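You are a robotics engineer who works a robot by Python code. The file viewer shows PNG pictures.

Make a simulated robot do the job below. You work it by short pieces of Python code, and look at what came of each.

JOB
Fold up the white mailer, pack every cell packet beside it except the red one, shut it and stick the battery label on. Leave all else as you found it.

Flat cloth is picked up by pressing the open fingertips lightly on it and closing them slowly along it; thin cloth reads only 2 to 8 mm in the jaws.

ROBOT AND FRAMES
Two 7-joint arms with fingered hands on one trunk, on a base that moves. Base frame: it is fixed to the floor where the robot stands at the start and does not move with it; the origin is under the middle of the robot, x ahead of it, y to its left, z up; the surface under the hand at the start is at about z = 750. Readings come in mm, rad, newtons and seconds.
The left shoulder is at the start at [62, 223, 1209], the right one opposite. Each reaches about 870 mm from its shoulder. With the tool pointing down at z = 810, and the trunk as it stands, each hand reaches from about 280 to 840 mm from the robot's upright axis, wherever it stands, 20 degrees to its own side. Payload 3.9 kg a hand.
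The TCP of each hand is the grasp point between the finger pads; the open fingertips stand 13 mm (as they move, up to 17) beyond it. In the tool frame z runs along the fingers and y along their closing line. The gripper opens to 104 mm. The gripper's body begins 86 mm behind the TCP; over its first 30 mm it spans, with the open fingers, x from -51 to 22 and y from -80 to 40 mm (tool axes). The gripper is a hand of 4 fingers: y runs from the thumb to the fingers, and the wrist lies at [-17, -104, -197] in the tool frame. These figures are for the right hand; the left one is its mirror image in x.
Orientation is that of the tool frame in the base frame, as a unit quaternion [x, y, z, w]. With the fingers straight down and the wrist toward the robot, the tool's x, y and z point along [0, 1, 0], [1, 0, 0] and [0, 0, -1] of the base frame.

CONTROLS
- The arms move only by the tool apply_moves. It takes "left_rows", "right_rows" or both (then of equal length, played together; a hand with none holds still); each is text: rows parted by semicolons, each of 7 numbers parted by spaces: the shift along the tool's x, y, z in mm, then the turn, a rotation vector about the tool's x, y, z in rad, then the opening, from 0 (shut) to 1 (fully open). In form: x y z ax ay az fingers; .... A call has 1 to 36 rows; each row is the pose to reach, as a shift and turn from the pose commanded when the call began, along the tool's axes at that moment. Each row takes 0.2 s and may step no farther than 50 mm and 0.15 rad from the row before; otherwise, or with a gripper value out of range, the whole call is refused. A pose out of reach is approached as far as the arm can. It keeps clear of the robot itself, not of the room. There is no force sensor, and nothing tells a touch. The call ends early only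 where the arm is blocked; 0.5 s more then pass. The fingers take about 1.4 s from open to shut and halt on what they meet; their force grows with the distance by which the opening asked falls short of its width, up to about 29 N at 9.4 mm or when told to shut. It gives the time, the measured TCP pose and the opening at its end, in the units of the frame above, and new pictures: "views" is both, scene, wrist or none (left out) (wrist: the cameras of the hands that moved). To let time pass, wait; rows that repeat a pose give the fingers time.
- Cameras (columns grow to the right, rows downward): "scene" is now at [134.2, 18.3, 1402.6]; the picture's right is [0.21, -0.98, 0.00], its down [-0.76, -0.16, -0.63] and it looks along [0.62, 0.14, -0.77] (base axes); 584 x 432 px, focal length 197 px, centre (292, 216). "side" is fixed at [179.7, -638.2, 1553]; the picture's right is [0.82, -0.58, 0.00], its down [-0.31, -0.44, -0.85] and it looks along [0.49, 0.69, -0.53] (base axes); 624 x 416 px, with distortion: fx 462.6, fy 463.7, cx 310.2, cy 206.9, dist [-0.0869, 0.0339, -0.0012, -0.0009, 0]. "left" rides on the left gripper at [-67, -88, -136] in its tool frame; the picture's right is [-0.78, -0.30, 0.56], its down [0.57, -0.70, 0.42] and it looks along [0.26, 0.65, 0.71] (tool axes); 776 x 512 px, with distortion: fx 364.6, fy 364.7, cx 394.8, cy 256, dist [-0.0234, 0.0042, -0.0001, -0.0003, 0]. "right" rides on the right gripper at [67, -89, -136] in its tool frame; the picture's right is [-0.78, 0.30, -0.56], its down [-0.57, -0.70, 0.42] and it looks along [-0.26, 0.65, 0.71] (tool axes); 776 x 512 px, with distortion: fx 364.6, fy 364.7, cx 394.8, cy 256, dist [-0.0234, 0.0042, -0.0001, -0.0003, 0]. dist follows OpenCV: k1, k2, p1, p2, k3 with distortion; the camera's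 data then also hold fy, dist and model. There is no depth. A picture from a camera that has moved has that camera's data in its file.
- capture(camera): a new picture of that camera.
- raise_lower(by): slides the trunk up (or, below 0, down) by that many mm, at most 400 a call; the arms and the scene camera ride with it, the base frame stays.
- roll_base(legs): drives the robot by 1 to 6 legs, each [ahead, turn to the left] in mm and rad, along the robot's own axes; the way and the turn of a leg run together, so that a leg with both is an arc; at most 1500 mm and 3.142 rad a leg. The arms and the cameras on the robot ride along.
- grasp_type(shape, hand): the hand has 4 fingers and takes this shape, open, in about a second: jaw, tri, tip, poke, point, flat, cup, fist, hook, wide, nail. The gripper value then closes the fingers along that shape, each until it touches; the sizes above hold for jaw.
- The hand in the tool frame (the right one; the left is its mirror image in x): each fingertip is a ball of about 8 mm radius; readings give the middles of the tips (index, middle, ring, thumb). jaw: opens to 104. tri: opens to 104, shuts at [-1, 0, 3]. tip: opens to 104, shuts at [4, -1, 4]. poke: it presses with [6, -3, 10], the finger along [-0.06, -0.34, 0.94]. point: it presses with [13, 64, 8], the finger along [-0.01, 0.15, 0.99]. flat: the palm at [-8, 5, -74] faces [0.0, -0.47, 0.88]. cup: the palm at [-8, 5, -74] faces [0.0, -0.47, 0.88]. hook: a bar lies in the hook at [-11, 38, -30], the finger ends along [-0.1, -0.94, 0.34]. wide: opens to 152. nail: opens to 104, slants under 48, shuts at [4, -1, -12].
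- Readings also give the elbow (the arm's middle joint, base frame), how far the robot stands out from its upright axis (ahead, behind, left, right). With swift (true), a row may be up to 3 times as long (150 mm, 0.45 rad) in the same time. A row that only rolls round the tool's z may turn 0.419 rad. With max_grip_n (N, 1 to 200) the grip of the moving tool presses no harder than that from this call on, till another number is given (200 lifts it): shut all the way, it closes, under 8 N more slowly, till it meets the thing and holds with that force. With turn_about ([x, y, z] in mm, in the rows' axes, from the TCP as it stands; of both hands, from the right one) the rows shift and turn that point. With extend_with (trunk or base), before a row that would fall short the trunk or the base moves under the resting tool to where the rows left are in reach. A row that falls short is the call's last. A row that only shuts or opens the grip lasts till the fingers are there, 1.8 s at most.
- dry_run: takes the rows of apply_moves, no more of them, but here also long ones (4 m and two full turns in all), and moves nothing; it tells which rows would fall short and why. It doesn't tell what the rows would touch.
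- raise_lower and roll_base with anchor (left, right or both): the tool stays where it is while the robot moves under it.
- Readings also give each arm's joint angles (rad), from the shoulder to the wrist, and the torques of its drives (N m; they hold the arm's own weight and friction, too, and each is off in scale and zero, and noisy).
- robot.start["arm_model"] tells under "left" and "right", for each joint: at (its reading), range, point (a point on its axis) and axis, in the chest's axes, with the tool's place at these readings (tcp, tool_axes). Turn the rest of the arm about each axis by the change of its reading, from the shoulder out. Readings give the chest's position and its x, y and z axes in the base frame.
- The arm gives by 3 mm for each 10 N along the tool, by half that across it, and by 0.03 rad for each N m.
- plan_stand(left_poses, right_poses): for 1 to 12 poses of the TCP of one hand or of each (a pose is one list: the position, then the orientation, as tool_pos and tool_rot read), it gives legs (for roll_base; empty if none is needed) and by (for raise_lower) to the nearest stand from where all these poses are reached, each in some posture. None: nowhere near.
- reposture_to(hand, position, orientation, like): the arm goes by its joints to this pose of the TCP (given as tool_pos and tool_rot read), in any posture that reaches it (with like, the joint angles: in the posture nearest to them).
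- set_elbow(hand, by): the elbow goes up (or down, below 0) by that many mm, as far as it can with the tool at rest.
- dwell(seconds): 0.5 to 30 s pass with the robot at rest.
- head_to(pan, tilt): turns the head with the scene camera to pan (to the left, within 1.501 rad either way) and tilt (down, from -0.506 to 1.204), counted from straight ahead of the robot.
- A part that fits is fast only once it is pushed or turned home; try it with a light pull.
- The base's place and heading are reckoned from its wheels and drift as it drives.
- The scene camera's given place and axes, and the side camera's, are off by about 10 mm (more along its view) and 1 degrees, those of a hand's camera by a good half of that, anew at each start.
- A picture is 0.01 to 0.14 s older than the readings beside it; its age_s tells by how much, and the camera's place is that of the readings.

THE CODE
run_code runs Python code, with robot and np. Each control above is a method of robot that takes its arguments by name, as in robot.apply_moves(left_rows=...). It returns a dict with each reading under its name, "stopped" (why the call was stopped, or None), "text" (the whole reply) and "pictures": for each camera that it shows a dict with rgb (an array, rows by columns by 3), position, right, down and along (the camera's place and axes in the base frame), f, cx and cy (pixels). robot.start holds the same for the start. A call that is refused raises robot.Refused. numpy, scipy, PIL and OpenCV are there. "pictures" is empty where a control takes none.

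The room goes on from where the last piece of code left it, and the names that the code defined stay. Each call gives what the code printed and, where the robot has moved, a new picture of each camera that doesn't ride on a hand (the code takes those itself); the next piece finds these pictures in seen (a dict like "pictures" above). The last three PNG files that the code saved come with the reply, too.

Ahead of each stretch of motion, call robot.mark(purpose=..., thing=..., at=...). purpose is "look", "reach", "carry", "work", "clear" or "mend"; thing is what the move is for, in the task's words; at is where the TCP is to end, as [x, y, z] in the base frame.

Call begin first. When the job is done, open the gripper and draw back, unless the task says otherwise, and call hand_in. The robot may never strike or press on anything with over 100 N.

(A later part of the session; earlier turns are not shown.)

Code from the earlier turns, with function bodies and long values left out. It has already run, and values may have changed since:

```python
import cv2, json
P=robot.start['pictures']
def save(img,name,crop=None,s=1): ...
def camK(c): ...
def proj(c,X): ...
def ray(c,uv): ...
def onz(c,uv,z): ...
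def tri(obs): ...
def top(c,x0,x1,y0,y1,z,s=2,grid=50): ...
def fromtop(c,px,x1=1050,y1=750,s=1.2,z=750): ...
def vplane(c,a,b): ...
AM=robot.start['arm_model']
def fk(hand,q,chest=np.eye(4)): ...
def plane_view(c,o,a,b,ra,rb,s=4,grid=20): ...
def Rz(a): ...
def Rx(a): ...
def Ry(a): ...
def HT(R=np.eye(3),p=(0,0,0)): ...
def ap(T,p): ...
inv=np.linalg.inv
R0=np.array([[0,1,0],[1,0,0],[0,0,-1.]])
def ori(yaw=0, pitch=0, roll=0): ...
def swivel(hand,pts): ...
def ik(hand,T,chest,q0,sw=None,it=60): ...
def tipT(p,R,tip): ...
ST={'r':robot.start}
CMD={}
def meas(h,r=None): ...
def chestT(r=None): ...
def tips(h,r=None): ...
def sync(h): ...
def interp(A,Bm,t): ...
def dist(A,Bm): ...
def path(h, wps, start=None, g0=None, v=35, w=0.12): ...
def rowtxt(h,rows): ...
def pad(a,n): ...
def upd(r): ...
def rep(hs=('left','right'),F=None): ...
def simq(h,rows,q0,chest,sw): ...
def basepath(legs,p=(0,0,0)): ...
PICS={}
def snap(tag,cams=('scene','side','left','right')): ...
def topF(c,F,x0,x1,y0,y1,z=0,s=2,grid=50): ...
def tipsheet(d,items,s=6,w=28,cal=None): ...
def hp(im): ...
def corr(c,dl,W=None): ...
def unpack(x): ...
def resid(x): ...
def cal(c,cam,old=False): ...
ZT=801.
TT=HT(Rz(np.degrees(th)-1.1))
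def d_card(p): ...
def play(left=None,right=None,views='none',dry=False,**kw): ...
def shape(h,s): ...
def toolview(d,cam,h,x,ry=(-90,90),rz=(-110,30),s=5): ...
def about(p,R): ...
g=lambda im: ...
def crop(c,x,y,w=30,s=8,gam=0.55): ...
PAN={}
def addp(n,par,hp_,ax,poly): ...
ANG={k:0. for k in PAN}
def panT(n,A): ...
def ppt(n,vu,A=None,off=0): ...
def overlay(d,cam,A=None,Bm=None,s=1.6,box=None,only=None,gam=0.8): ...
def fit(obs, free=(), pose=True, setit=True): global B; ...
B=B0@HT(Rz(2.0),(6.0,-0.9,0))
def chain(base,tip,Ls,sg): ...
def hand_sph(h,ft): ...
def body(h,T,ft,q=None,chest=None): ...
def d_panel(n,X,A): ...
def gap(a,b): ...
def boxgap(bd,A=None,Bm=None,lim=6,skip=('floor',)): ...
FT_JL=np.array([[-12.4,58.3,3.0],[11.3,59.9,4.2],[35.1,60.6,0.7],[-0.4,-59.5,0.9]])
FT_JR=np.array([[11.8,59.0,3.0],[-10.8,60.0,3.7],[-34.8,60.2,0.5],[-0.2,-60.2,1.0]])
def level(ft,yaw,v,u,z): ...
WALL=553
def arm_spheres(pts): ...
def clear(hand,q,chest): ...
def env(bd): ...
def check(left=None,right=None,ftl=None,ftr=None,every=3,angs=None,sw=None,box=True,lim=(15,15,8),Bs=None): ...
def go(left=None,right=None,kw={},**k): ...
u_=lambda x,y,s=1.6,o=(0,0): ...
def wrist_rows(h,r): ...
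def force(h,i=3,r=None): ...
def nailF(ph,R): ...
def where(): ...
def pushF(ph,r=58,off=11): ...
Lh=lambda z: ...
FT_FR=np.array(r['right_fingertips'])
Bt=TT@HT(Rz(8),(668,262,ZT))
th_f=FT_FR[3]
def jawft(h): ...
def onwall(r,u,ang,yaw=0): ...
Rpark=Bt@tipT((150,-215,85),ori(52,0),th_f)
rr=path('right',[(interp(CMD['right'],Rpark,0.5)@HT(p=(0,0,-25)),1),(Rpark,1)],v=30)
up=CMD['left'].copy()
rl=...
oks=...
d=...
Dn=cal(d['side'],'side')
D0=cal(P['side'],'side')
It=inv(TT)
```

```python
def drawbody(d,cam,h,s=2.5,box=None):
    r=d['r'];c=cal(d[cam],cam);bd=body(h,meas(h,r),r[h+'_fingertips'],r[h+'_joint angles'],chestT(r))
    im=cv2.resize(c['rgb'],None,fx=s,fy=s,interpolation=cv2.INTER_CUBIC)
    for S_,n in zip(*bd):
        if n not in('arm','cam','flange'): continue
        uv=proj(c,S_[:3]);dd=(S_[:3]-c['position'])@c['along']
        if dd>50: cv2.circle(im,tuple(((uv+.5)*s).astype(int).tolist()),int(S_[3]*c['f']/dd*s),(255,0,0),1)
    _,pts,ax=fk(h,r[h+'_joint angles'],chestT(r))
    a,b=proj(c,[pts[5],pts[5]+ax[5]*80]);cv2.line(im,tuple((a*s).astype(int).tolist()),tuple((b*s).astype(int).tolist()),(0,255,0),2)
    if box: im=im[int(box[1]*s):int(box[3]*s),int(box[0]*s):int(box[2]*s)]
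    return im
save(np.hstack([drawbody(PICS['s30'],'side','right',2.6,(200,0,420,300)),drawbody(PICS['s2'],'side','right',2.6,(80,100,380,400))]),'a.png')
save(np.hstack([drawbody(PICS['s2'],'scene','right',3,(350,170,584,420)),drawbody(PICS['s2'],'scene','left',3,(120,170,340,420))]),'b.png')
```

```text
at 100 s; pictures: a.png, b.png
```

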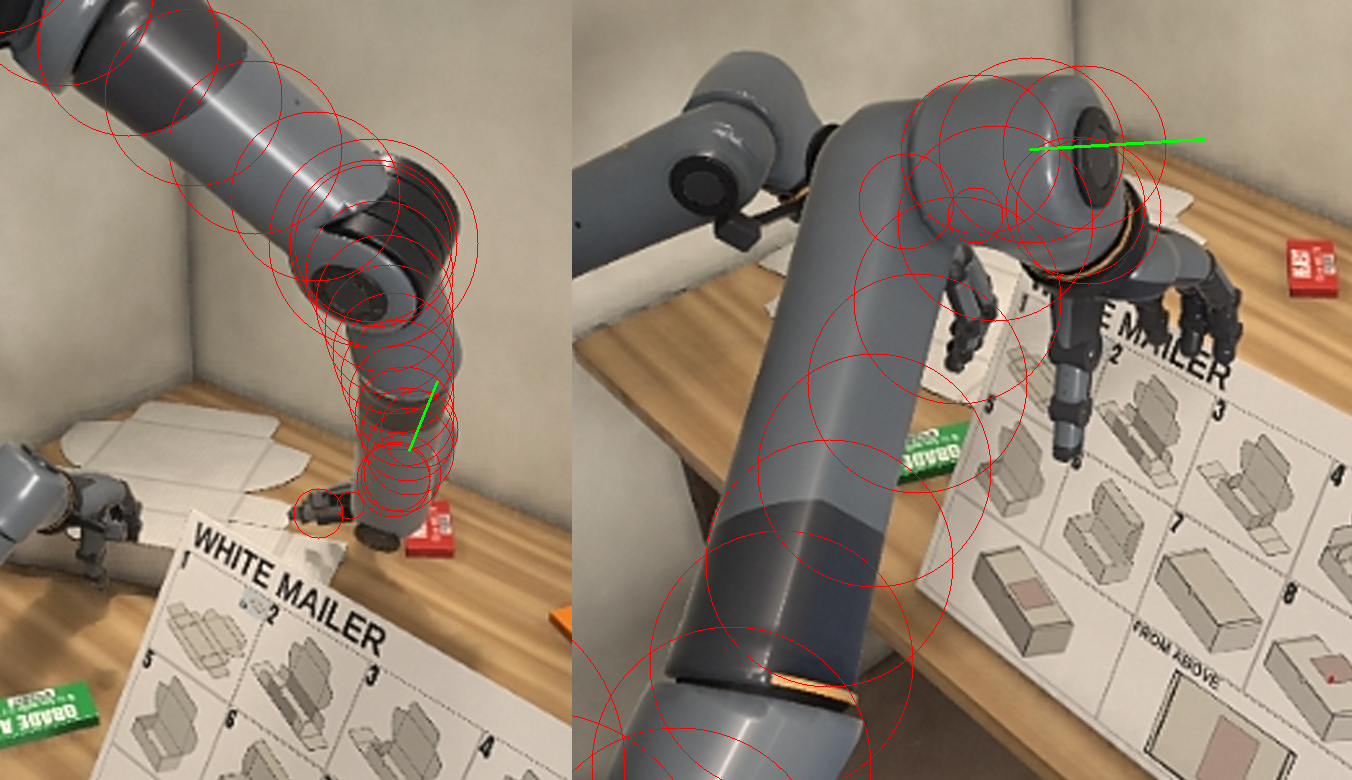

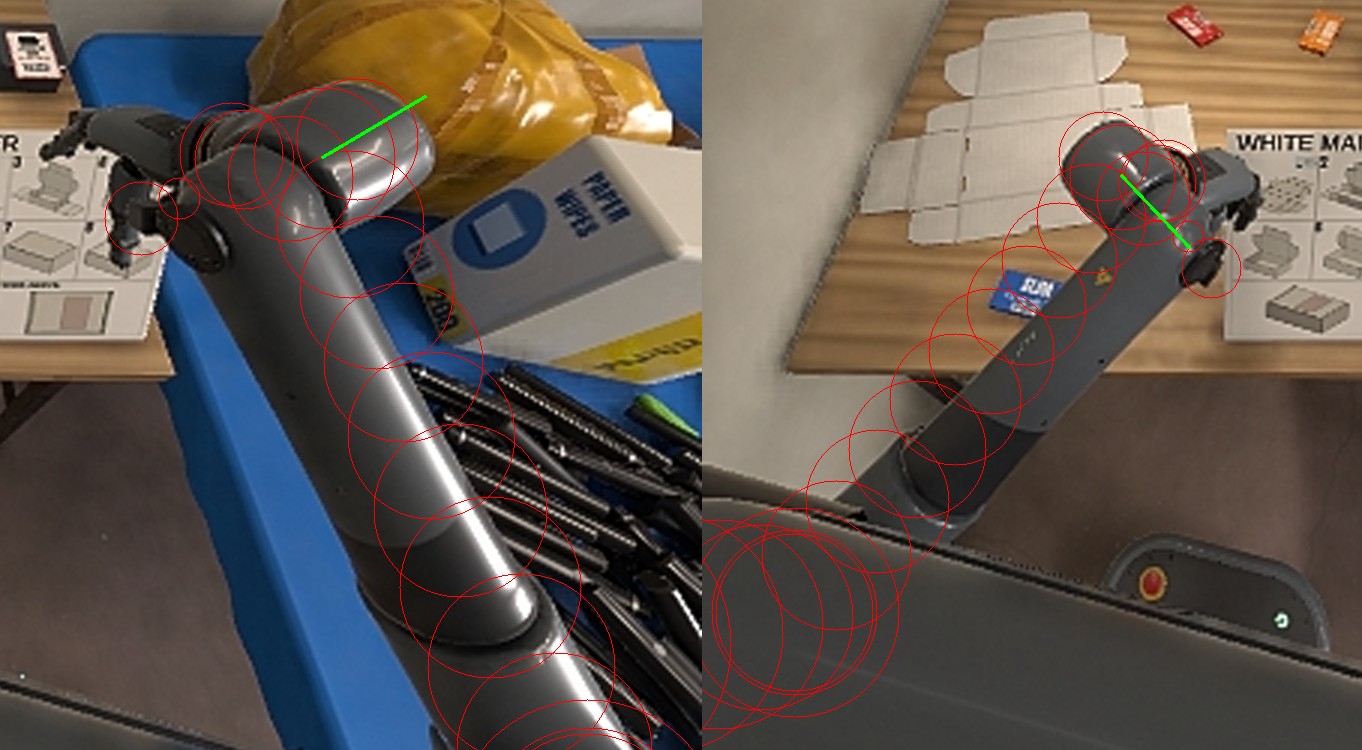

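```python
def arm_sph(h,pts,ax):
    sg=1 if h=='left' else -1;E=pts[5]+sg*66*ax[5];out=[]
    for t in np.linspace(0,1,7): out.append(np.r_[pts[1]*(1-t)+pts[3]*t,56])
    out+=[np.r_[pts[3],70],np.r_[(pts[3]+pts[4])/2,54]]
    for t in np.linspace(0,1,9): out.append(np.r_[pts[4]*(1-t)+E*t,47-9*t])
    out+=[np.r_[pts[5]+sg*88*ax[5],26],np.r_[pts[5]+22*ax[5],42],np.r_[pts[5]-22*ax[5],42],np.r_[pts[6],38]]
    return np.array(out)
def body(h,T,ft,q=None,chest=None):
    S_,N=hand_sph(h,ft);S_=np.c_[ap(T,S_[:,:3]),S_[:,3]]
    if q is not None:
        _,pts,ax=fk(h,q,chest);A=arm_sph(h,pts,ax);S_=np.vstack([S_,A]);N=N+['arm']*len(A)
    return S_,N
def clear(hand,q,chest):
    F,pts,ax=fk(hand,q,chest);s=arm_sph(hand,pts,ax);p=ap(inv(TT),s[:,:3])
    return (d_card(p)-s[:,3]).min(),(WALL-p[:,1]-s[:,3]).min()
CARD=inv(HT(Rz(-3),(436,-50,801)))
def d_card(p):
    p=ap(CARD,p);X,Y,Z=p[...,0],p[...,1],p[...,2]
    Lc_=np.hypot(150,264);t=np.array([150,264])/Lc_
    s=X*t[0]+Z*t[1];n=X*t[1]-Z*t[0]
    return np.sqrt(np.maximum(0,np.maximum(s-Lc_,-s))**2+n**2+np.maximum(0,np.maximum(Y,-425-Y))**2)-3
def cardpos(d):
    return 
FT_FR=np.array(ST['r']['right_fingertips']);th_f=FT_FR[3]
d=PICS['s30']
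fit([(d,'right','floor',(-39.5,-112),u_(391,133)),(d,'right','floor',(39.5,-112),u_(545,142)),(d,'right','iR',(-70,-265.5),u_(500,495)),(d,'right','iR',(70,-265.5),u_(734,392)),(d,'left','floor',(39.5,-112),u_(748,285)),(d,'left','wR',(267,-169),u_(716,121)),(d,'left','F',(-146.5,-115.5),u_(803,316)),(d,'left','eFR',(-129,-186.5),u_(1130,181))],free=('F','eFR'))
where();rep()
```

```text
fit pose [ 6.1 -0.6  0.4] {'F': np.float64(71.7), 'eFR': np.float64(-7.8)} res [ 1.   1.4 -0.9  1.1 -0.5  0.9 -0.3  0.5 -0.7  0.6 -2.  -0.7 -0.   0.1 -0.4  0.5]
T pos [772.  283.4 801. ] rot 26.7
left jaw w 52.5 tcp [-92.2 -39.9  41.8] err [ 0.8  0.8 -1. ] 0.002 sw 16 clr 163 112 q [0.202, -0.03, -1.45, 0.831, -0.82, -1.08, 2.073]
   tips [[-58.3, -51.1, 46.5], [-58.6, -29.2, 45.8], [-58.8, -8.8, 49.8], [-125.9, -40.2, 30.6]]
right flat w 95.8 tcp [ -46.4 -294.6   39.9] err [ 0.9 -2.4  0. ] 0.006 sw 102 clr 102 527 q [0.291, 0.942, -1.286, 1.096, -0.035, 0.218, 0.944]
   tips [[23.5, -227.9, 63.7], [47.9, -246.6, 58.7], [56.6, -274.1, 64.3], [-22.9, -228.8, 86.1]]
at 100 s; pictures: none, as the robot has not moved
```

```python
ANG['eFR']=0
G0=onwall(42,-42,73)
rl=path('left',[(B@G0,0.25,8),(B@G0,0.0)])+[(B@G0,0.0)]*2
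n0=len(rl)
Bs=[B]*n0
for i,t in enumerate(np.linspace(0,1,11)[1:]):
    s=0.5-0.5*np.cos(np.pi*t);Bi=interp(B,Bt,s)@about((0,118,0),Rx(-9*min(1,t*1.2)))
    Bs.append(Bi);rl.append((Bi@G0,0.0))
print([ap(inv(TT),ap(b,(70,265.5,0)))[1].round() for b in Bs[n0:]])
robot.mark(purpose='carry',thing='white mailer',at=rl[-1][0][:3,3].round().tolist())
print(boxgap(body('right',meas('right'),FT_FR),Bm=Bs[-1],lim=40))
if check(rl,None,jawft('left'),None,every=4,box=False) and 'every row' in play(rl,dry=True)['text']:
    play(rl);rep(['left']);Bold=B;B=Bt.copy();Broll=Bs[-1]
    d=snap('s31');save(overlay(d,'right',Bm=Broll),'a.png');save(overlay(d,'left',Bm=Broll),'b.png')
```

```text
[np.float64(552.0), np.float64(552.0), np.float64(551.0), np.float64(549.0), np.float64(546.0), np.float64(543.0), np.float64(539.0), np.float64(536.0), np.float64(534.0), np.float64(533.0)]
{'wR': (32.7, 'iT')}
 3 hh(137, cam, cam) | l e0 sw17 j6 -1.1 j7 2.2 env(138, 111, 28.2) 
 7 hh(155, cam, cam) | l e0 sw18 j6 -1.1 j7 2.2 env(135, 101, 34.2) 
11 hh(235, i1, tT) | l e0 sw19 j6 -1.0 j7 2.2 env(152, 28, 46.0) 
BAD 12 hh(251, i1, tT) | l e0 sw19 j6 -1.0 j7 2.2 env(164, 12, 48.9) 
BAD 15 hh(274, i1, tT) | l e0 sw19 j6 -1.0 j7 2.2 env(185, -8, 52.7)
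at 100 s; pictures: none, as the robot has not moved
```

```python
ch=chestT();q=ST['r']['left_joint angles']
for sw in (16,5,-5,-15,-30):
    o=[]
    for T in (CMD['left'],rl[-1][0],Bt@onwall(42,-42,50),Bt@onwall(42,-42,100)):
        q1,e=ik('left',T,ch,q,sw);pts=fk('left',q1,ch)[1];o.append('e%.0f w%.0f el%s q%s'%(e,clear('left',q1,ch)[1],ap(inv(ch),pts[3]).round(),q1[[1,2,5,6]]))
    print(sw,' | '.join(o))
```

```text
16 e0 w112 el[ 132.  181. -281.] q[-0.  -1.5 -1.1  2.1] | e0 w-5 el[  98.  324. -271.] q[ 0.5 -1.6 -0.9  2.2] | e0 w92 el[ 100.  219. -289.] q[ 0.1 -2.  -1.4  2.6] | e0 w40 el[ 100.  274. -285.] q[ 0.3 -1.4 -1.   1.4]
5 e0 w112 el[ 109.  172. -284.] q[-0.1 -1.3 -1.   2. ] | e0 w15 el[  57.  318. -274.] q[ 0.4 -1.4 -0.8  2.2] | e0 w95 el[  80.  224. -291.] q[ 0.1 -1.8 -1.3  2.6] | e0 w68 el[  65.  259. -288.] q[ 0.2 -1.2 -0.9  1.3]
-5 e0 w113 el[  91.  162. -283.] q[-0.1 -1.1 -0.9  2. ] | e0 w39 el[  21.  307. -274.] q[ 0.4 -1.2 -0.7  2.1] | e0 w100 el[  61.  226. -291.] q[ 0.1 -1.5 -1.3  2.6] | e0 w96 el[  37.  240. -288.] q[ 0.2 -1.1 -0.9  1.1]
-15 e0 w114 el[  74.  149. -281.] q[-0.2 -0.9 -0.9  2. ] | e0 w66 el[ -11.  290. -272.] q[ 0.3 -1.1 -0.6  2.1] | e0 w108 el[  42.  224. -289.] q[ 0.1 -1.3 -1.2  2.6] | e0 w115 el[  12.  217. -285.] q[ 0.1 -1.  -0.8  1. ]
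-30 e0 w114 el[  53.  127. -274.] q[-0.3 -0.7 -0.7  2. ] | e0 w113 el[ -52.  256. -264.] q[ 0.2 -0.8 -0.4  2.2] | e0 w115 el[  15.  217. -286.] q[ 0.1 -1.  -1.1  2.7] | e0 w116 el[ -17.  177. -274.] q[-0.1 -0.8 -0.7  0.8]
at 100 s; pictures: none, as the robot has not moved
```

```python
def onwall(r,u,ang,roll=0):
    p=np.radians(ang);return HT(Ry(-(90-ang))@Rx(roll)@R0,(-75.5-r*np.cos(p)-1.0*np.sin(p),u,2+r*np.sin(p)))
G0=onwall(42,-42,73,18)
rl=path('left',[(B@G0,0.2,8),(B@G0,0.0)])+[(B@G0,0.0)]*2
n0=len(rl);Bs=[B]*n0
for i,t in enumerate(np.linspace(0,1,11)[1:]):
    s=0.5-0.5*np.cos(np.pi*t);Bi=interp(B,Bt,s)@about((0,118,0),Rx(-9*min(1,t*1.2)))
    Bs.append(Bi);rl.append((Bi@G0,0.0))
ok1=check(rl,None,jawft('left'),None,every=4,box=False);ok2=check(rl,None,jawft('left'),None,every=0,box=False,sw={'left':25},lim=(15,10,8))
if ok1 and ok2 and 'every row' in play(rl,dry=True)['text']:
    play(rl);rep(['left']);Bold=B;B=Bt.copy();Broll=Bs[-1]
    d=snap('s31');save(overlay(d,'right',Bm=Broll),'a.png');save(overlay(d,'left',Bm=Broll),'b.png')
```

```text
BAD  2 hh(105, cam, cam) | l e35 sw-43 j6 -1.2 j7 2.1 env(137, 111, 25.3) 
BAD  3 hh(105, cam, cam) | l e35 sw-44 j6 -1.2 j7 2.1 env(137, 111, 26.8) 
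 7 hh(109, cam, cam) | l e0 sw-5 j6 -1.2 j7 2.0 env(112, 111, 31.3) 
11 hh(184, cam, cam) | l e0 sw5 j6 -1.2 j7 1.9 env(107, 112, 43.1) 
15 hh(251, palm, cam) | l e0 sw3 j6 -1.2 j7 1.9 env(135, 52, 52.7) 
16 hh(253, palm, cam) | l e0 sw3 j6 -1.2 j7 1.9 env(137, 50, 52.7) 
BAD  2 hh(105, cam, cam) | l e5 sw25 j6 -1.3 j7 2.1 env(111, 110, 25.3)
at 100 s; pictures: none, as the robot has not moved
```

```python
def mk(roll,uu,tip):
    G0=onwall(42,uu,73,roll)
    rl=path('left',[(B@G0,0.2,8),(B@G0,0.0)])+[(B@G0,0.0)]*2
    Bs=[B]*len(rl)
    for i,t in enumerate(np.linspace(0,1,11)[1:]):
        s=0.5-0.5*np.cos(np.pi*t);Bi=interp(B,Bt,s)@about((0,118,0),Rx(-tip*min(1,t*1.2)))
        Bs.append(Bi);rl.append((Bi@G0,0.0))
    return G0,rl,Bs
for roll,uu in ((8,-42),(11,-36),(13,-30)):
    G0,rl,Bs=mk(roll,uu,8);print(roll,uu)
    check(rl,None,jawft('left'),None,every=99,box=False);check(rl,None,jawft('left'),None,every=99,box=False,sw={'left':18});play(rl,dry=True)
```

```text
8 -42
16 hh(264, palm, cam) | l e0 sw13 j6 -1.1 j7 2.1 env(160, 16, 50.0) 
BAD 15 hh(263, palm, cam) | l e0 sw18 j6 -1.1 j7 2.1 env(158, 12, 50.0) 
BAD 16 hh(264, palm, cam) | l e0 sw18 j6 -1.1 j7 2.1 env(160, 10, 50.0) 
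DRY 17 ["left hand would fall short: row 8 (row 8: the arm would meet the robot's body; short by 3.0 mm and 0.035 rad; another posture of the arm reaches the last pose; with extend_with the robot looks for a place from which the rows are in reach)"]
11 -36
16 hh(266, palm, cam) | l e0 sw12 j6 -1.1 j7 2.0 env(157, 21, 49.2) 
BAD 16 hh(266, palm, cam) | l e0 sw18 j6 -1.2 j7 2.1 env(157, 13, 49.2) 
DRY 17 ["left hand would fall short: row 3, 4, 5, 6, 7, 8 (row 3: the arm would meet the robot's body; short by 2.0 mm and 0.07 rad; another posture of the arm reaches the last pose; with extend_with the robot looks for a place from which the rows are in reach)"]
13 -30
16 hh(268, palm, cam) | l e0 sw11 j6 -1.2 j7 2.0 env(158, 22, 48.4) 
BAD 16 hh(268, palm, cam) | l e0 sw18 j6 -1.2 j7 2.0 env(158, 14, 48.4) 
DRY 17 ["left hand would fall short: row 3, 4, 5, 6, 7, 8 (row 3: the arm would meet the robot's body; short by 4.0 mm and 0.07 rad; another posture of the arm reaches the last pose; with extend_with the robot looks for a place from which the rows are in reach)"]
at 100 s; pictures: scene, side
```

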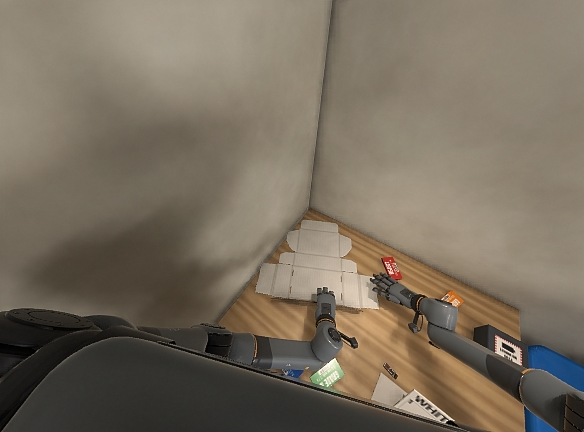

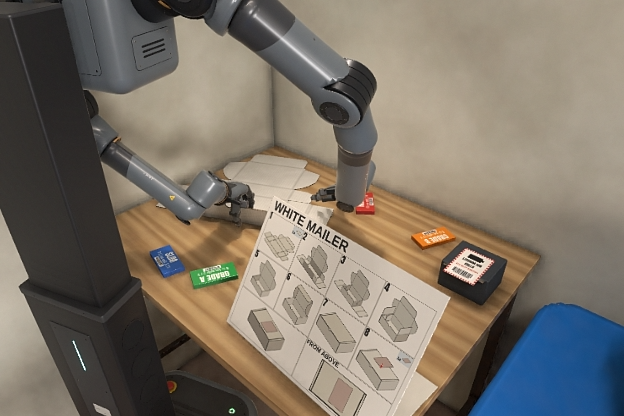

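```python
import inspect
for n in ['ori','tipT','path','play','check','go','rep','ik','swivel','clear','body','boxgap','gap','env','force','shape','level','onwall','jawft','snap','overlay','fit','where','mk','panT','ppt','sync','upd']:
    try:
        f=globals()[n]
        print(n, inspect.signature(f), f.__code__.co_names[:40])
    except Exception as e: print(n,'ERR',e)
print(PAN)
print(ANG)
print(ST['r'].keys())
```

```text
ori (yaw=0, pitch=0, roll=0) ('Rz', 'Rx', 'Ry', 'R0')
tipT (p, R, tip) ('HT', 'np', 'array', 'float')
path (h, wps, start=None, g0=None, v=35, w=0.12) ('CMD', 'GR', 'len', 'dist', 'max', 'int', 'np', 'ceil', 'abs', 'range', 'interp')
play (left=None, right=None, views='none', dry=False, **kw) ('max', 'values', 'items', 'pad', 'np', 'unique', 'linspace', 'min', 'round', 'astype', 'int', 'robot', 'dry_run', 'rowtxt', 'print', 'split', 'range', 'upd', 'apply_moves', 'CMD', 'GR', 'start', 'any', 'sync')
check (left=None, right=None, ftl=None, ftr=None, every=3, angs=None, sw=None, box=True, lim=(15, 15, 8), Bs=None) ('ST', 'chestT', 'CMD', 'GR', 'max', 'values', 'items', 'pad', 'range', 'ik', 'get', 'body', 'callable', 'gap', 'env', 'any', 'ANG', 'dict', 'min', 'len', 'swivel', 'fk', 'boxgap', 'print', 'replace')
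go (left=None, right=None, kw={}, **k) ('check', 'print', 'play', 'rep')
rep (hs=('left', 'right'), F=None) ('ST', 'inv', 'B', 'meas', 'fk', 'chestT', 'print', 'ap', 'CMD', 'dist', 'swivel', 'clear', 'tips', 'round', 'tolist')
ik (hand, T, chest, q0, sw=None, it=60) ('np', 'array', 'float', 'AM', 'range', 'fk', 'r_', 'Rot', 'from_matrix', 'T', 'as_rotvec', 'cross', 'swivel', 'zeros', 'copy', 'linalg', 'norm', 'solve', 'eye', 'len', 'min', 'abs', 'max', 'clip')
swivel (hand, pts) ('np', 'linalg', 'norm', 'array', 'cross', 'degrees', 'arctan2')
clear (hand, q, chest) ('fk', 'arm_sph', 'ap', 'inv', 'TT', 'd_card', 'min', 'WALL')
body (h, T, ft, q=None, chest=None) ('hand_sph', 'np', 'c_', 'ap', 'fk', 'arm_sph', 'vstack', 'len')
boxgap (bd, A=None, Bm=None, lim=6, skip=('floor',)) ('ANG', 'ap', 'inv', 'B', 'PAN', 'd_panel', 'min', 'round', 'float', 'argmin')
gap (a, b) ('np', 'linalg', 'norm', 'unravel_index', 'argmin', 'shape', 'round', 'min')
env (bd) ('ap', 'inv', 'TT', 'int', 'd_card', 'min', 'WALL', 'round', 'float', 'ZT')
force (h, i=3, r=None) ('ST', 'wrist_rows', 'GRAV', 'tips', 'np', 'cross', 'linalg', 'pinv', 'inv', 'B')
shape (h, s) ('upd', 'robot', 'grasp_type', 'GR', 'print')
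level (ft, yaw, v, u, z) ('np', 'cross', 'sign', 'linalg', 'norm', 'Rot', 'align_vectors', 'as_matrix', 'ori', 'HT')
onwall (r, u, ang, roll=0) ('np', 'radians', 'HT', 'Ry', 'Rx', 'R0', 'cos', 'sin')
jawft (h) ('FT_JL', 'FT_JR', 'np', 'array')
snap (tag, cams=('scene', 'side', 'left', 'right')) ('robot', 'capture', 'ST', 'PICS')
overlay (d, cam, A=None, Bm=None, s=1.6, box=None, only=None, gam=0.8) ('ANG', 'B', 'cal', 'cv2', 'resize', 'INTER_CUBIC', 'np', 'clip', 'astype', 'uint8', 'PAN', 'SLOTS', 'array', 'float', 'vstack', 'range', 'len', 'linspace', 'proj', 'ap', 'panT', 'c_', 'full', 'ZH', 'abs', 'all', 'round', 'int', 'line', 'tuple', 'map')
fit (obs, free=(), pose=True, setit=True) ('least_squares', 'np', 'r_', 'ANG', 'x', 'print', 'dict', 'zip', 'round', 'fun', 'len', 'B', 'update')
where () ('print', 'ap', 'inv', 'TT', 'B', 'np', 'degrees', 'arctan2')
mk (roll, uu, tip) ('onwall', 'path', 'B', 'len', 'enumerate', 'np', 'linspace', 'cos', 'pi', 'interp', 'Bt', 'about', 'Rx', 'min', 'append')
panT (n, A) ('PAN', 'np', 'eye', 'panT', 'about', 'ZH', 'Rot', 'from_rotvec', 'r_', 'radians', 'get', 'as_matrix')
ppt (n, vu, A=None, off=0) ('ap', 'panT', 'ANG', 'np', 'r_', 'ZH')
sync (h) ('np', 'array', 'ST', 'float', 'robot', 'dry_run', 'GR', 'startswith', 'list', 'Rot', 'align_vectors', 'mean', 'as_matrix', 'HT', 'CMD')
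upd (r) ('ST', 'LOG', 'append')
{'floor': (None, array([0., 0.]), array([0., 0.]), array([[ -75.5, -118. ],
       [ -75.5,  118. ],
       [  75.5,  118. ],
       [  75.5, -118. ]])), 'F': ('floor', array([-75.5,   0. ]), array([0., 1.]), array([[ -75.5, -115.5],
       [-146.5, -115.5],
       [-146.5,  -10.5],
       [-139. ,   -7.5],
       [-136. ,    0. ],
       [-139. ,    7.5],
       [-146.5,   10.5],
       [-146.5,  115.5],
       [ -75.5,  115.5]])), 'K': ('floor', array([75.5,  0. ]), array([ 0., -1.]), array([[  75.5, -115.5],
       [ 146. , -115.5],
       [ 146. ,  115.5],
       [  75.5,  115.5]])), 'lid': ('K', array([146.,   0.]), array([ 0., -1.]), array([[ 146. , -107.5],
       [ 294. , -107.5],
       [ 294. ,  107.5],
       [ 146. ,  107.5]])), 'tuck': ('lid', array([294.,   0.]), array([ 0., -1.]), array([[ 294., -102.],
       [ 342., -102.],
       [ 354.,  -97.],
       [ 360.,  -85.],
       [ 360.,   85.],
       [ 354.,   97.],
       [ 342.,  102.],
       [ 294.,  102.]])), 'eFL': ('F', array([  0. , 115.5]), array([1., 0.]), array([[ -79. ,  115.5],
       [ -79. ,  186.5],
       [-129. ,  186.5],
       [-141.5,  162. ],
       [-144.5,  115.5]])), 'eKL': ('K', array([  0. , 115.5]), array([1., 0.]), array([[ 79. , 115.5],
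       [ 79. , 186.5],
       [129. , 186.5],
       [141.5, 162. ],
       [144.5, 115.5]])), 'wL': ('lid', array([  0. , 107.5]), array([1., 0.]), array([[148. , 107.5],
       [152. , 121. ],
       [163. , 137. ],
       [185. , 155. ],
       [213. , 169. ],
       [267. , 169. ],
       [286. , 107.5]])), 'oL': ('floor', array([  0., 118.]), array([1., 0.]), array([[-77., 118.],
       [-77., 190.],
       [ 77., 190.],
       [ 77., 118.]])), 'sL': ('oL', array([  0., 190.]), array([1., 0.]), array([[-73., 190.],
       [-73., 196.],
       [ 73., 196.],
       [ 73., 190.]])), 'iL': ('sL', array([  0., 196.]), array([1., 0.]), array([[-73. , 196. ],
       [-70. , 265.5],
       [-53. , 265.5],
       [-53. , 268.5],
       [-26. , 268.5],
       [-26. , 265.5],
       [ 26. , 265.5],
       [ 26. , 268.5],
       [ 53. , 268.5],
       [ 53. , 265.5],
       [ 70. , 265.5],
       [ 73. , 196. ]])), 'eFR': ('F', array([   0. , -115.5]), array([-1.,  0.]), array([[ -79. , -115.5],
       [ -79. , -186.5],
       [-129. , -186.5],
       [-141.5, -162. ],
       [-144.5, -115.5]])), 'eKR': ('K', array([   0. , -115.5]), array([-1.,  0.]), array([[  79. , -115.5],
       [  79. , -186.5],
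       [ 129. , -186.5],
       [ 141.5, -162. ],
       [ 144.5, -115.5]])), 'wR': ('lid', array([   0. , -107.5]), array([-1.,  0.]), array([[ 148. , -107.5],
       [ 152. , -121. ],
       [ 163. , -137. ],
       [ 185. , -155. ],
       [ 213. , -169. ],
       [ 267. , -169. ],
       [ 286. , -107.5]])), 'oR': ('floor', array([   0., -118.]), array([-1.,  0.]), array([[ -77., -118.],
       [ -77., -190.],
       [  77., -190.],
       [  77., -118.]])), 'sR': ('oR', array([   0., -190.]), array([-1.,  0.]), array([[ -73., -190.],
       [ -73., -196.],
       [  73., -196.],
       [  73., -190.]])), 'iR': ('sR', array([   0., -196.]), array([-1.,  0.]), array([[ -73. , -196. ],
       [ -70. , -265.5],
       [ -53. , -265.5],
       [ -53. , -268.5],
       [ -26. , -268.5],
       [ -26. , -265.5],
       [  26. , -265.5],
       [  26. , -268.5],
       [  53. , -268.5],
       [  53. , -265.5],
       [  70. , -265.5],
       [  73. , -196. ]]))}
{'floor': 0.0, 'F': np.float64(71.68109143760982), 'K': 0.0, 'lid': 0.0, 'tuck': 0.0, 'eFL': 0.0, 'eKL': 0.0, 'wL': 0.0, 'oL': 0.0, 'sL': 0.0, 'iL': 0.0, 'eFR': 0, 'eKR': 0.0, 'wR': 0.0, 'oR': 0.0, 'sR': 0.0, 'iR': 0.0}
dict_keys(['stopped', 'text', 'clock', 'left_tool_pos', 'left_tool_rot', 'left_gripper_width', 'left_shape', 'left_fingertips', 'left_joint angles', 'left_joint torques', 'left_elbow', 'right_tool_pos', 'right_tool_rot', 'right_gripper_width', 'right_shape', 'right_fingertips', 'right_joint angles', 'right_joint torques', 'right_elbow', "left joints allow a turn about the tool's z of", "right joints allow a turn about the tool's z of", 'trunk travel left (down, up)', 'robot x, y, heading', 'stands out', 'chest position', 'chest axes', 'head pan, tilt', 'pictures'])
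at 100 s; pictures: none, as the robot has not moved
```

```python
P=snap('s0')
print(type(P), P.keys() if hasattr(P,'keys') else None)
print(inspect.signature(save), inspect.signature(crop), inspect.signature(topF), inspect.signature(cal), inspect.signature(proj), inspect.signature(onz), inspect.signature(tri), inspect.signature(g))
rep()
where()
d=PICS['s0'] if 's0' in PICS else None
print(list(PICS.keys())[-5:])
```

```text
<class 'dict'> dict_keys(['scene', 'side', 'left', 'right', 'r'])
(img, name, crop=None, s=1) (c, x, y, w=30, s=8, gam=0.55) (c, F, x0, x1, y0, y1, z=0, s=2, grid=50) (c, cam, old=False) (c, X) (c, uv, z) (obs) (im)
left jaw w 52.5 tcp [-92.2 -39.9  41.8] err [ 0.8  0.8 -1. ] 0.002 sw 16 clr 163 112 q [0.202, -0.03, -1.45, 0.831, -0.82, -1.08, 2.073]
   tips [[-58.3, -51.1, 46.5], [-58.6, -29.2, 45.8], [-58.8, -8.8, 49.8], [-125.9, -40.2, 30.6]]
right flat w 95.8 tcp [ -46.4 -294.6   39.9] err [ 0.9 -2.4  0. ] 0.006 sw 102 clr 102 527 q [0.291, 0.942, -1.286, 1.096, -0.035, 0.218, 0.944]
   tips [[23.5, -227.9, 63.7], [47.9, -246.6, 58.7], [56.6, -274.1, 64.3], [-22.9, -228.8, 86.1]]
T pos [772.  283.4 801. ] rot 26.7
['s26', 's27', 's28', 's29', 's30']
at 100 s; pictures: none, as the robot has not moved
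```

```python
d=P
save(overlay(d,'side'),'a.png'); save(overlay(d,'scene',s=2.0),'b.png'); save(overlay(d,'left',s=1.3),'c.png')
```

```text
at 100 s; pictures: a.png, b.png, c.png
```

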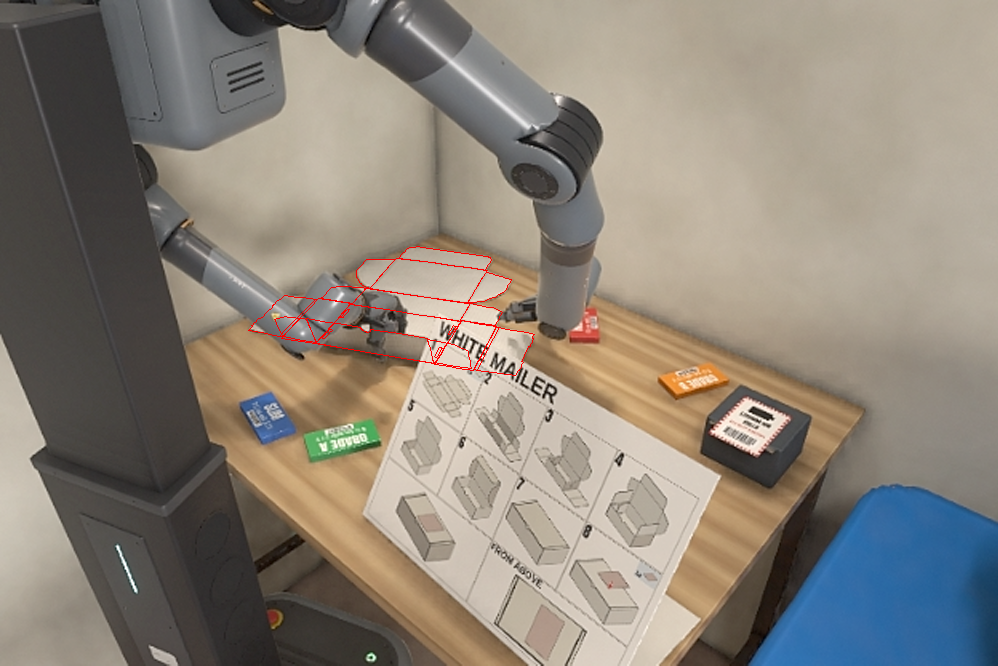

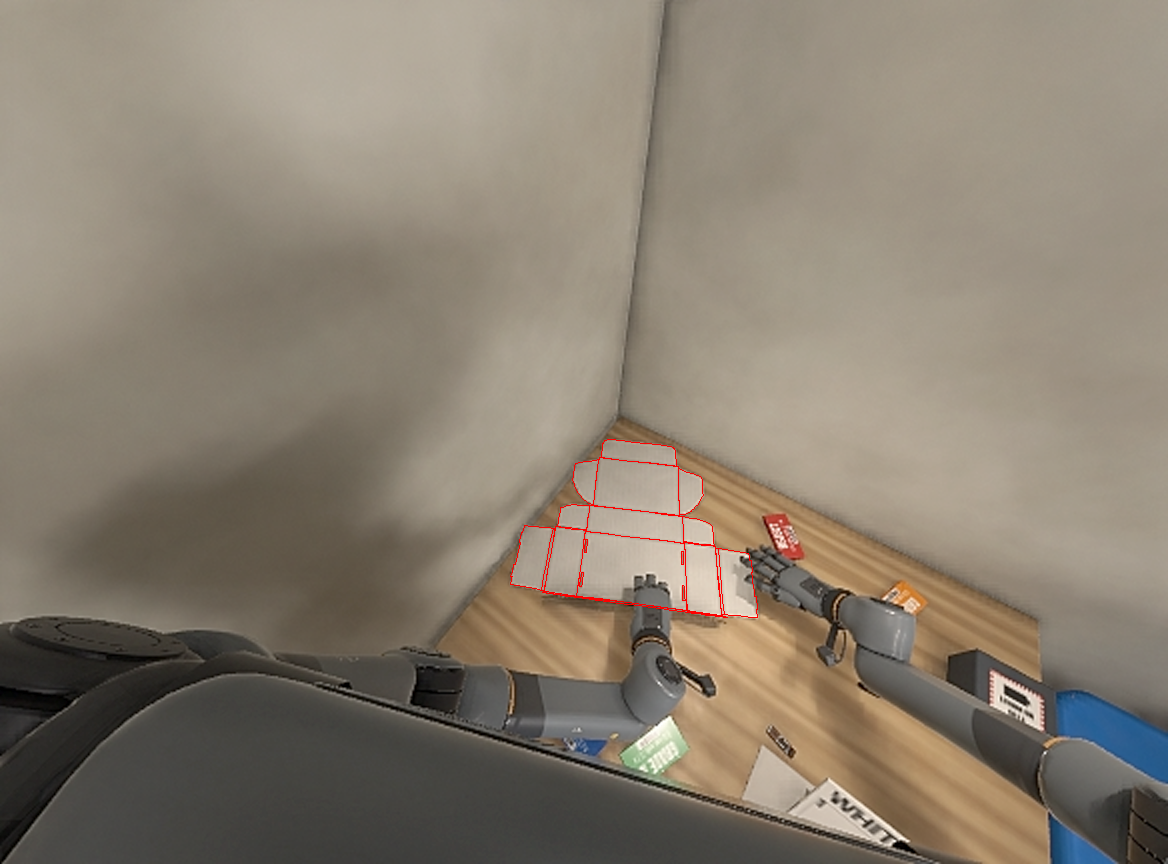

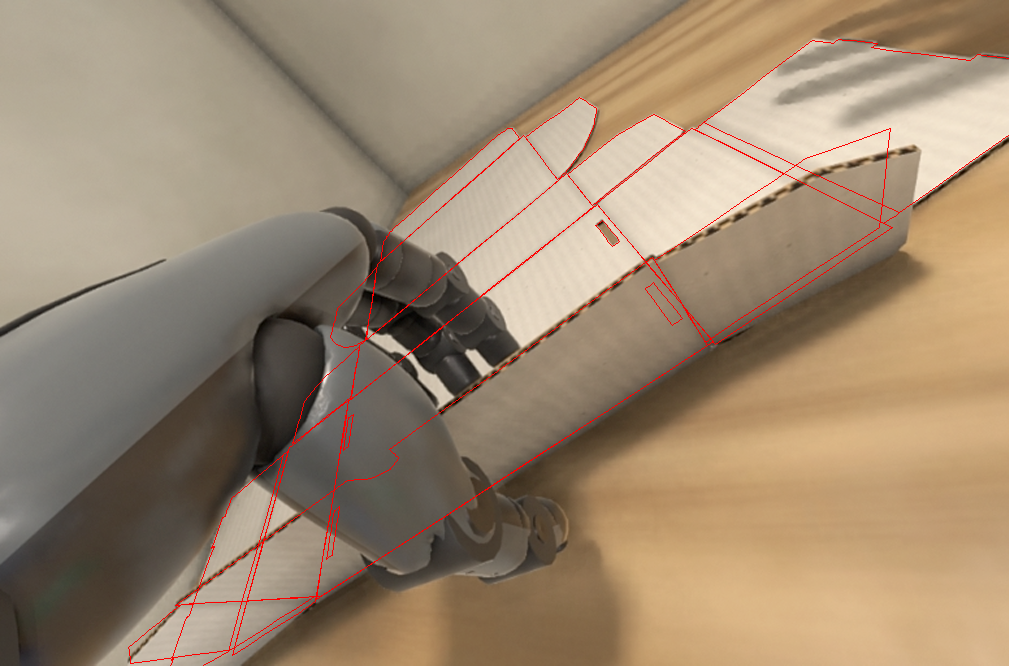

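```python
def BT(X,Y,rot): return TT@HT([X,Y,ZT],Rz(np.radians(rot))) if False else None
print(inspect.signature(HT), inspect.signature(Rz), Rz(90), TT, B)
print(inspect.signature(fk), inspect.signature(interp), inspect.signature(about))
ch=chestT(); print(ch)
qL=np.array(ST['r']['left_joint angles']); qR=np.array(ST['r']['right_joint angles'])
o=fk('left',qL,ch); print(type(o),len(o)); print(o)
print(ik('left',CMD['left'],ch,qL))
print(clear('left',qL,ch))
print(AM['left'])
print(ST['r']['text'])
```

```text
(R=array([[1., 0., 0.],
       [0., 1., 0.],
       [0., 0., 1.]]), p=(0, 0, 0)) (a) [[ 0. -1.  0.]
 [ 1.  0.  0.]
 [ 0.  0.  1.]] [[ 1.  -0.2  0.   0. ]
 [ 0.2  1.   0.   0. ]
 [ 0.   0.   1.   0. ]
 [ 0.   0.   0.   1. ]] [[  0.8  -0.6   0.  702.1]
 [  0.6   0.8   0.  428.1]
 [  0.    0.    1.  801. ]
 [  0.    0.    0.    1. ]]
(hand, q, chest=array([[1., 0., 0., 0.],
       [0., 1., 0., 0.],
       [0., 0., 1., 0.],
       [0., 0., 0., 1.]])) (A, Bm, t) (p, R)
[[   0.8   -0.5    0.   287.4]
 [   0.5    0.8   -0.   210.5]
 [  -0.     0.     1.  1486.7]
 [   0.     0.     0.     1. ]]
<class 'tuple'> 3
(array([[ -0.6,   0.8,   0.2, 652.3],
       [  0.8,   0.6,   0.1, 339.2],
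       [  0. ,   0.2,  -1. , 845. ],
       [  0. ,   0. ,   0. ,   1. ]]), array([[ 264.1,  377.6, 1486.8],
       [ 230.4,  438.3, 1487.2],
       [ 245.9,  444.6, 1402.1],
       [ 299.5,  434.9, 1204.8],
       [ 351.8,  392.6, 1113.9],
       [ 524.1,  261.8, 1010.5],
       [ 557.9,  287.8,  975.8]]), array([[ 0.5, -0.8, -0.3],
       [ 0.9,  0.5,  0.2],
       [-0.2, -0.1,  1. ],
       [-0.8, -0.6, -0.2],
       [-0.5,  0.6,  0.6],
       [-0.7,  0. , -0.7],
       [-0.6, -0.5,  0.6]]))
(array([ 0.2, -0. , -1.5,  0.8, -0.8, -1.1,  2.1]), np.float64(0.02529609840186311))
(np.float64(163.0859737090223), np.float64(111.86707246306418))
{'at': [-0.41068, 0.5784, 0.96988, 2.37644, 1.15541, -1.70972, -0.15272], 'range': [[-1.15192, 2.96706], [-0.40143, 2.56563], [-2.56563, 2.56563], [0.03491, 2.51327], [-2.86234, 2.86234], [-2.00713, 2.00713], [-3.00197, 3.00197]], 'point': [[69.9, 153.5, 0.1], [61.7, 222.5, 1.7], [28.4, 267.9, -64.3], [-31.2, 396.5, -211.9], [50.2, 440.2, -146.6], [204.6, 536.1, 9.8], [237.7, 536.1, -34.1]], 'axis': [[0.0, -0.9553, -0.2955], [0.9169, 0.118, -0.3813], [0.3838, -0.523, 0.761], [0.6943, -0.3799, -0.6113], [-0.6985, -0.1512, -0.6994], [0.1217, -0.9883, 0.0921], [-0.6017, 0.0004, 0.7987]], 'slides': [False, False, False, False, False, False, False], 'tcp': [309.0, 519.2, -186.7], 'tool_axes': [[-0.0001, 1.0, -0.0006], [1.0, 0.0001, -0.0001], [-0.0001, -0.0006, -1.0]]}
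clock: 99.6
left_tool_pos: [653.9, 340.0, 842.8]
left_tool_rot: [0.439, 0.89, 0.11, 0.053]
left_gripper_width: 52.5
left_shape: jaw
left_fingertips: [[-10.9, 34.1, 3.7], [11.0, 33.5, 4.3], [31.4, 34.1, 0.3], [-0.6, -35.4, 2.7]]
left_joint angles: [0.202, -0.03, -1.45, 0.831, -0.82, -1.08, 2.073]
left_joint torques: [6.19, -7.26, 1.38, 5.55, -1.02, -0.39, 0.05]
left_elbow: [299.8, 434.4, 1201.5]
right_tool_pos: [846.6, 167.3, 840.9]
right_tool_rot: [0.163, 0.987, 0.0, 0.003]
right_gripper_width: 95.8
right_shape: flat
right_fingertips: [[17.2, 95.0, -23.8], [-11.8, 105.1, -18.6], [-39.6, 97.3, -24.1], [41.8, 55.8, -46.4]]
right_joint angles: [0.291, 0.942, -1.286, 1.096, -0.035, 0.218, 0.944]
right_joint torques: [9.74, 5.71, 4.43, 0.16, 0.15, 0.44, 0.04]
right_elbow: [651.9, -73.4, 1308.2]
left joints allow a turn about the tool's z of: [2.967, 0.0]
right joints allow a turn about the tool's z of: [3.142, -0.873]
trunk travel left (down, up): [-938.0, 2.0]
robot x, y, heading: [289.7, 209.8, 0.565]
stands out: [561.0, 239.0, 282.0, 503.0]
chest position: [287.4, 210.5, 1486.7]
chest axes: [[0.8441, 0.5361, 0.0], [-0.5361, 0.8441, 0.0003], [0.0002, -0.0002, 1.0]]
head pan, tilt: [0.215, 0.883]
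at 100 s; pictures: none, as the robot has not moved
```

```python
def BT(X,Y,rot): return TT@HT(Rz(rot),(X,Y,ZT))
def CH(X,Y,hd,dz=0): return TT@HT(Rz(hd),(X,Y,1486.7+dz))
print(inv(TT)@chestT())
def flatT(v,u,z,yaw):
    T=level(FT_FR,yaw,0,0,0); return tipT((v,u,z),T[:3,:3],th_f)
T=flatT(180,-100,12,50); print(T, ap(T,FT_FR), ap(T,np.array([[-17,-104,-197.]])))
KR={'R1':flatT(180,-100,12,50),'R2':flatT(40,-100,130,85),'R3':flatT(32,-100,48,90),
    'S0':HT(ori(70,10,0),(0,-270,20)),'S1':HT(ori(90,25,0),(0,-100,75)),'S2':HT(ori(90,0,0),(0,-115,40))}
KL={'L0':onwall(44,-40,72),'L1':about((0,118,0),Rx(-6))@onwall(44,-40,72),'L2':HT(ori(0,35,0),(-88,-40,40))}
print(KL['L0'],KL['L1'])
def ev(h,Tb,Bm,ch,sw,q0):
    q,e=ik(h,Bm@Tb,ch,q0,sw)
    c=clear(h,q,ch)
    return q,e,c
def reachd(h,Tb,Bm,ch):
    w=ap(Bm@Tb,np.array([[-17 if h=='right' else 17,-104,-197.]]))[0]
    s=ap(ch,np.array([[66,190 if h=='left' else -190,0.]]))[0]
    return np.linalg.norm(w-s)
import time
t=time.time()
for (X,Y,hd,dz) in [(326,149,21,0),(326,149,21,-80),(316,149,35,0),(316,149,35,-60),(316,149,35,-120),(316,110,35,-60)]:
  for bx in [(772,283,26.7),(730,255,20),(700,255,14),(720,255,8),(740,220,8)]:
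    ch=CH(X,Y,hd,dz); Bm=BT(*bx)
    s=f'{(X,Y,hd,dz)} {bx} L:'
    for k,Tb in KL.items():
        r=[ev('left',Tb,Bm,ch,sw,qL) for sw in (10,25)]
        s+=f' {k} e{r[0][1]:.0f} w{r[0][2][1]:.0f}/{r[1][2][1]:.0f}'
    s+=' R:'
    for k,Tb in KR.items():
        r=[ev('right',Tb,Bm,ch,sw,qR) for sw in (60,100)]
        s+=f' {k} e{min(r[0][1],r[1][1]):.0f} c{r[0][2][0]:.0f}/{r[1][2][0]:.0f}'
    print(s)
print(time.time()-t)
```

```text
[[   0.9   -0.4    0.   322.9]
 [   0.4    0.9   -0.   150.6]
 [  -0.     0.     1.  1486.7]
 [   0.     0.     0.     1. ]]
[[  -0.8    0.6    0.3  195.4]
 [   0.6    0.7    0.4 -144.3]
 [   0.     0.5   -0.9  -57.4]
 [   0.     0.     0.     1. ]] [[ 227.8  -80.8   12. ]
 [ 257.4  -90.6   12. ]
 [ 272.7 -115.7   12.1]
 [ 180.  -100.    12. ]] [[  89.5 -303.3   58.5]]
[[  0.    1.    0.3 -90. ]
 [  1.    0.    0.  -40. ]
 [  0.    0.3  -1.   43.8]
 [  0.    0.    0.    1. ]] [[  0.    1.    0.3 -90. ]
 [  1.    0.   -0.1 -34.6]
 [ -0.1   0.3  -0.9  60.1]
 [  0.    0.    0.    1. ]]
(326, 149, 21, 0) (772, 283, 26.7) L: L0 e0 w114/112 L1 e0 w103/82 L2 e14 w113/113 R: R1 e144 c157/160 R2 e119 c175/177 R3 e156 c164/168 S0 e151 c159/161 S1 e94 c160/170 S2 e0 c131/180
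(326, 149, 21, 0) (730, 255, 20) L: L0 e0 w103/87 L1 e0 w78/59 L2 e0 w114/113 R: R1 e112 c131/98 R2 e152 c151/151 R3 e181 c157/133 S0 e0 c60/97 S1 e0 c70/121 S2 e0 c80/140
(326, 149, 21, 0) (700, 255, 14) L: L0 e0 w69/53 L1 e0 w46/27 L2 e0 w110/103 R: R1 e82 c94/92 R2 e0 c95/113 R3 e187 c132/43 S0 e0 c-5/39 S1 e0 c27/79 S2 e0 c51/103
(326, 149, 21, 0) (720, 255, 8) L: L0 e0 w59/40 L1 e0 w41/17 L2 e0 w90/80 R: R1 e71 c57/79 R2 e0 c75/103 R3 e48 c73/71 S0 e0 c-20/19 S1 e0 c20/69 S2 e0 c48/96
(326, 149, 21, 0) (740, 220, 8) L: L0 e0 w90/73 L1 e0 w68/47 L2 e0 w114/113 R: R1 e84 c99/74 R2 e9 c115/119 R3 e104 c108/96 S0 e0 c-7/32 S1 e0 c26/79 S2 e0 c49/106
(326, 149, 21, -80) (772, 283, 26.7) L: L0 e0 w90/64 L1 e0 w71/42 L2 e0 w111/94 R: R1 e93 c96/99 R2 e166 c135/140 R3 e206 c118/112 S0 e0 c67/123 S1 e0 c68/147 S2 e0 c69/169
(326, 149, 21, -80) (730, 255, 20) L: L0 e0 w65/43 L1 e0 w46/20 L2 e0 w85/72 R: R1 e59 c79/57 R2 e0 c64/121 R3 e175 c87/88 S0 e0 c7/82 S1 e0 c27/121 S2 e0 c43/149
(326, 149, 21, -80) (700, 255, 14) L: L0 e0 w32/11 L1 e0 w13/-10 L2 e0 w48/38 R: R1 e51 c54/55 R2 e0 c23/107 R3 e15 c55/63 S0 e0 c-41/29 S1 e0 c-4/81 S2 e0 c27/120
(326, 149, 21, -80) (720, 255, 8) L: L0 e0 w25/-1 L1 e0 w11/-20 L2 e0 w34/18 R: R1 e64 c65/18 R2 e0 c14/97 R3 e0 c42/62 S0 e0 c-41/10 S1 e0 c-11/70 S2 e0 c24/116
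(326, 149, 21, -80) (740, 220, 8) L: L0 e0 w53/30 L1 e0 w36/9 L2 e0 w65/51 R: R1 e61 c54/10 R2 e0 c22/99 R3 e68 c60/65 S0 e0 c-39/18 S1 e0 c-10/76 S2 e0 c20/116
(316, 149, 35, 0) (772, 283, 26.7) L: L0 e0 w123/122 L1 e0 w123/121 L2 e307 w123/122 R: R1 e123 c146/164 R2 e114 c193/186 R3 e111 c160/174 S0 e38 c150/161 S1 e0 c135/171 S2 e0 c120/187
(316, 149, 35, 0) (730, 255, 20) L: L0 e0 w124/122 L1 e0 w114/92 L2 e24 w123/122 R: R1 e90 c142/136 R2 e71 c84/159 R3 e71 c141/145 S0 e0 c55/95 S1 e0 c62/121 S2 e0 c74/141
(316, 149, 35, 0) (700, 255, 14) L: L0 e0 w104/83 L1 e0 w83/58 L2 e0 w124/123 R: R1 e62 c106/103 R2 e0 c74/113 R3 e106 c106/113 S0 e0 c-7/35 S1 e0 c21/76 S2 e0 c45/102
(316, 149, 35, 0) (720, 255, 8) L: L0 e0 w97/72 L1 e0 w80/51 L2 e0 w124/112 R: R1 e66 c92/79 R2 e0 c61/103 R3 e41 c99/35 S0 e0 c-21/15 S1 e0 c13/66 S2 e0 c42/95
(316, 149, 35, 0) (740, 220, 8) L: L0 e0 w124/106 L1 e0 w104/80 L2 e0 w124/123 R: R1 e74 c70/94 R2 e0 c93/116 R3 e128 c109/-10 S0 e0 c-7/30 S1 e0 c21/75 S2 e0 c43/103
(316, 149, 35, -60) (772, 283, 26.7) L: L0 e0 w123/108 L1 e0 w113/84 L2 e0 w123/122 R: R1 e80 c121/136 R2 e112 c156/160 R3 e151 c128/154 S0 e0 c80/133 S1 e0 c75/159 S2 e0 c76/181
(316, 149, 35, -60) (730, 255, 20) L: L0 e0 w108/82 L1 e0 w89/59 L2 e0 w124/113 R: R1 e91 c93/50 R2 e0 c74/132 R3 e25 c103/-14 S0 e0 c12/81 S1 e0 c34/119 S2 e0 c49/146
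(316, 149, 35, -60) (700, 255, 14) L: L0 e0 w75/48 L1 e0 w59/28 L2 e0 w91/73 R: R1 e220 c40/45 R2 e0 c30/107 R3 e12 c78/84 S0 e0 c-31/25 S1 e0 c-3/75 S2 e0 c25/113
(316, 149, 35, -60) (720, 255, 8) L: L0 e0 w71/39 L1 e0 w59/22 L2 e0 w80/58 R: R1 e195 c41/45 R2 e0 c23/95 R3 e0 c62/75 S0 e0 c-45/6 S1 e0 c-10/65 S2 e0 c23/108
(316, 149, 35, -60) (740, 220, 8) L: L0 e0 w96/69 L1 e0 w80/49 L2 e0 w110/91 R: R1 e202 c29/40 R2 e0 c32/100 R3 e44 c18/83 S0 e0 c-32/17 S1 e0 c-5/71 S2 e0 c19/109
(316, 149, 35, -120) (772, 283, 26.7) L: L0 e0 w115/83 L1 e0 w99/63 L2 e0 w124/103 R: R1 e55 c107/113 R2 e0 c87/132 R3 e93 c119/118 S0 e0 c21/109 S1 e0 c30/142 S2 e0 c36/165
(316, 149, 35, -120) (730, 255, 20) L: L0 e0 w90/59 L1 e0 w74/39 L2 e0 w99/76 R: R1 e8 c74/-5 R2 e0 c19/114 R3 e0 c51/77 S0 e0 c-16/67 S1 e0 c-2/114 S2 e0 c15/146
(316, 149, 35, -120) (700, 255, 14) L: L0 e0 w58/26 L1 e0 w44/8 L2 e0 w62/39 R: R1 e0 c-5/45 R2 e0 c-9/94 R3 e0 c-8/62 S0 e0 c-46/16 S1 e0 c-26/73 S2 e0 c5/118
(316, 149, 35, -120) (720, 255, 8) L: L0 e0 w55/18 L1 e0 w45/3 L2 e0 w54/25 R: R1 e0 c-13/41 R2 e0 c-18/85 R3 e0 c-15/57 S0 e0 c-42/-4 S1 e0 c-35/62 S2 e0 c4/114
(316, 149, 35, -120) (740, 220, 8) L: L0 e0 w79/46 L1 e0 w66/29 L2 e0 w81/56 R: R1 e0 c7/41 R2 e0 c-11/84 R3 e0 c-3/55 S0 e0 c-41/5 S1 e0 c-33/65 S2 e0 c-2/108
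(316, 110, 35, -60) (772, 283, 26.7) L: L0 e0 w152/123 L1 e0 w136/102 L2 e0 w163/153 R: R1 e84 c104/121 R2 e86 c151/154 R3 e125 c131/89 S0 e0 c78/139 S1 e0 c82/166 S2 e0 c85/188
(316, 110, 35, -60) (730, 255, 20) L: L0 e0 w127/96 L1 e0 w112/77 L2 e0 w143/122 R: R1 e53 c85/98 R2 e0 c77/138 R3 e123 c127/131 S0 e0 c16/90 S1 e0 c43/130 S2 e0 c60/159
(316, 110, 35, -60) (700, 255, 14) L: L0 e0 w99/66 L1 e0 w87/49 L2 e0 w109/85 R: R1 e215 c31/36 R2 e0 c37/117 R3 e0 c73/79 S0 e0 c-30/35 S1 e0 c9/87 S2 e0 c42/126
(316, 110, 35, -60) (720, 255, 8) L: L0 e0 w99/62 L1 e0 w92/50 L2 e0 w104/76 R: R1 e50 c32/63 R2 e0 c29/106 R3 e0 c58/77 S0 e0 c-44/15 S1 e0 c2/76 S2 e0 c39/122
(316, 110, 35, -60) (740, 220, 8) L: L0 e0 w118/86 L1 e0 w106/69 L2 e0 w127/103 R: R1 e88 c28/101 R2 e0 c36/110 R3 e33 c77/80 S0 e0 c-31/24 S1 e0 c3/83 S2 e0 c34/123
70.76187181472778
at 100 s; pictures: none, as the robot has not moved
```

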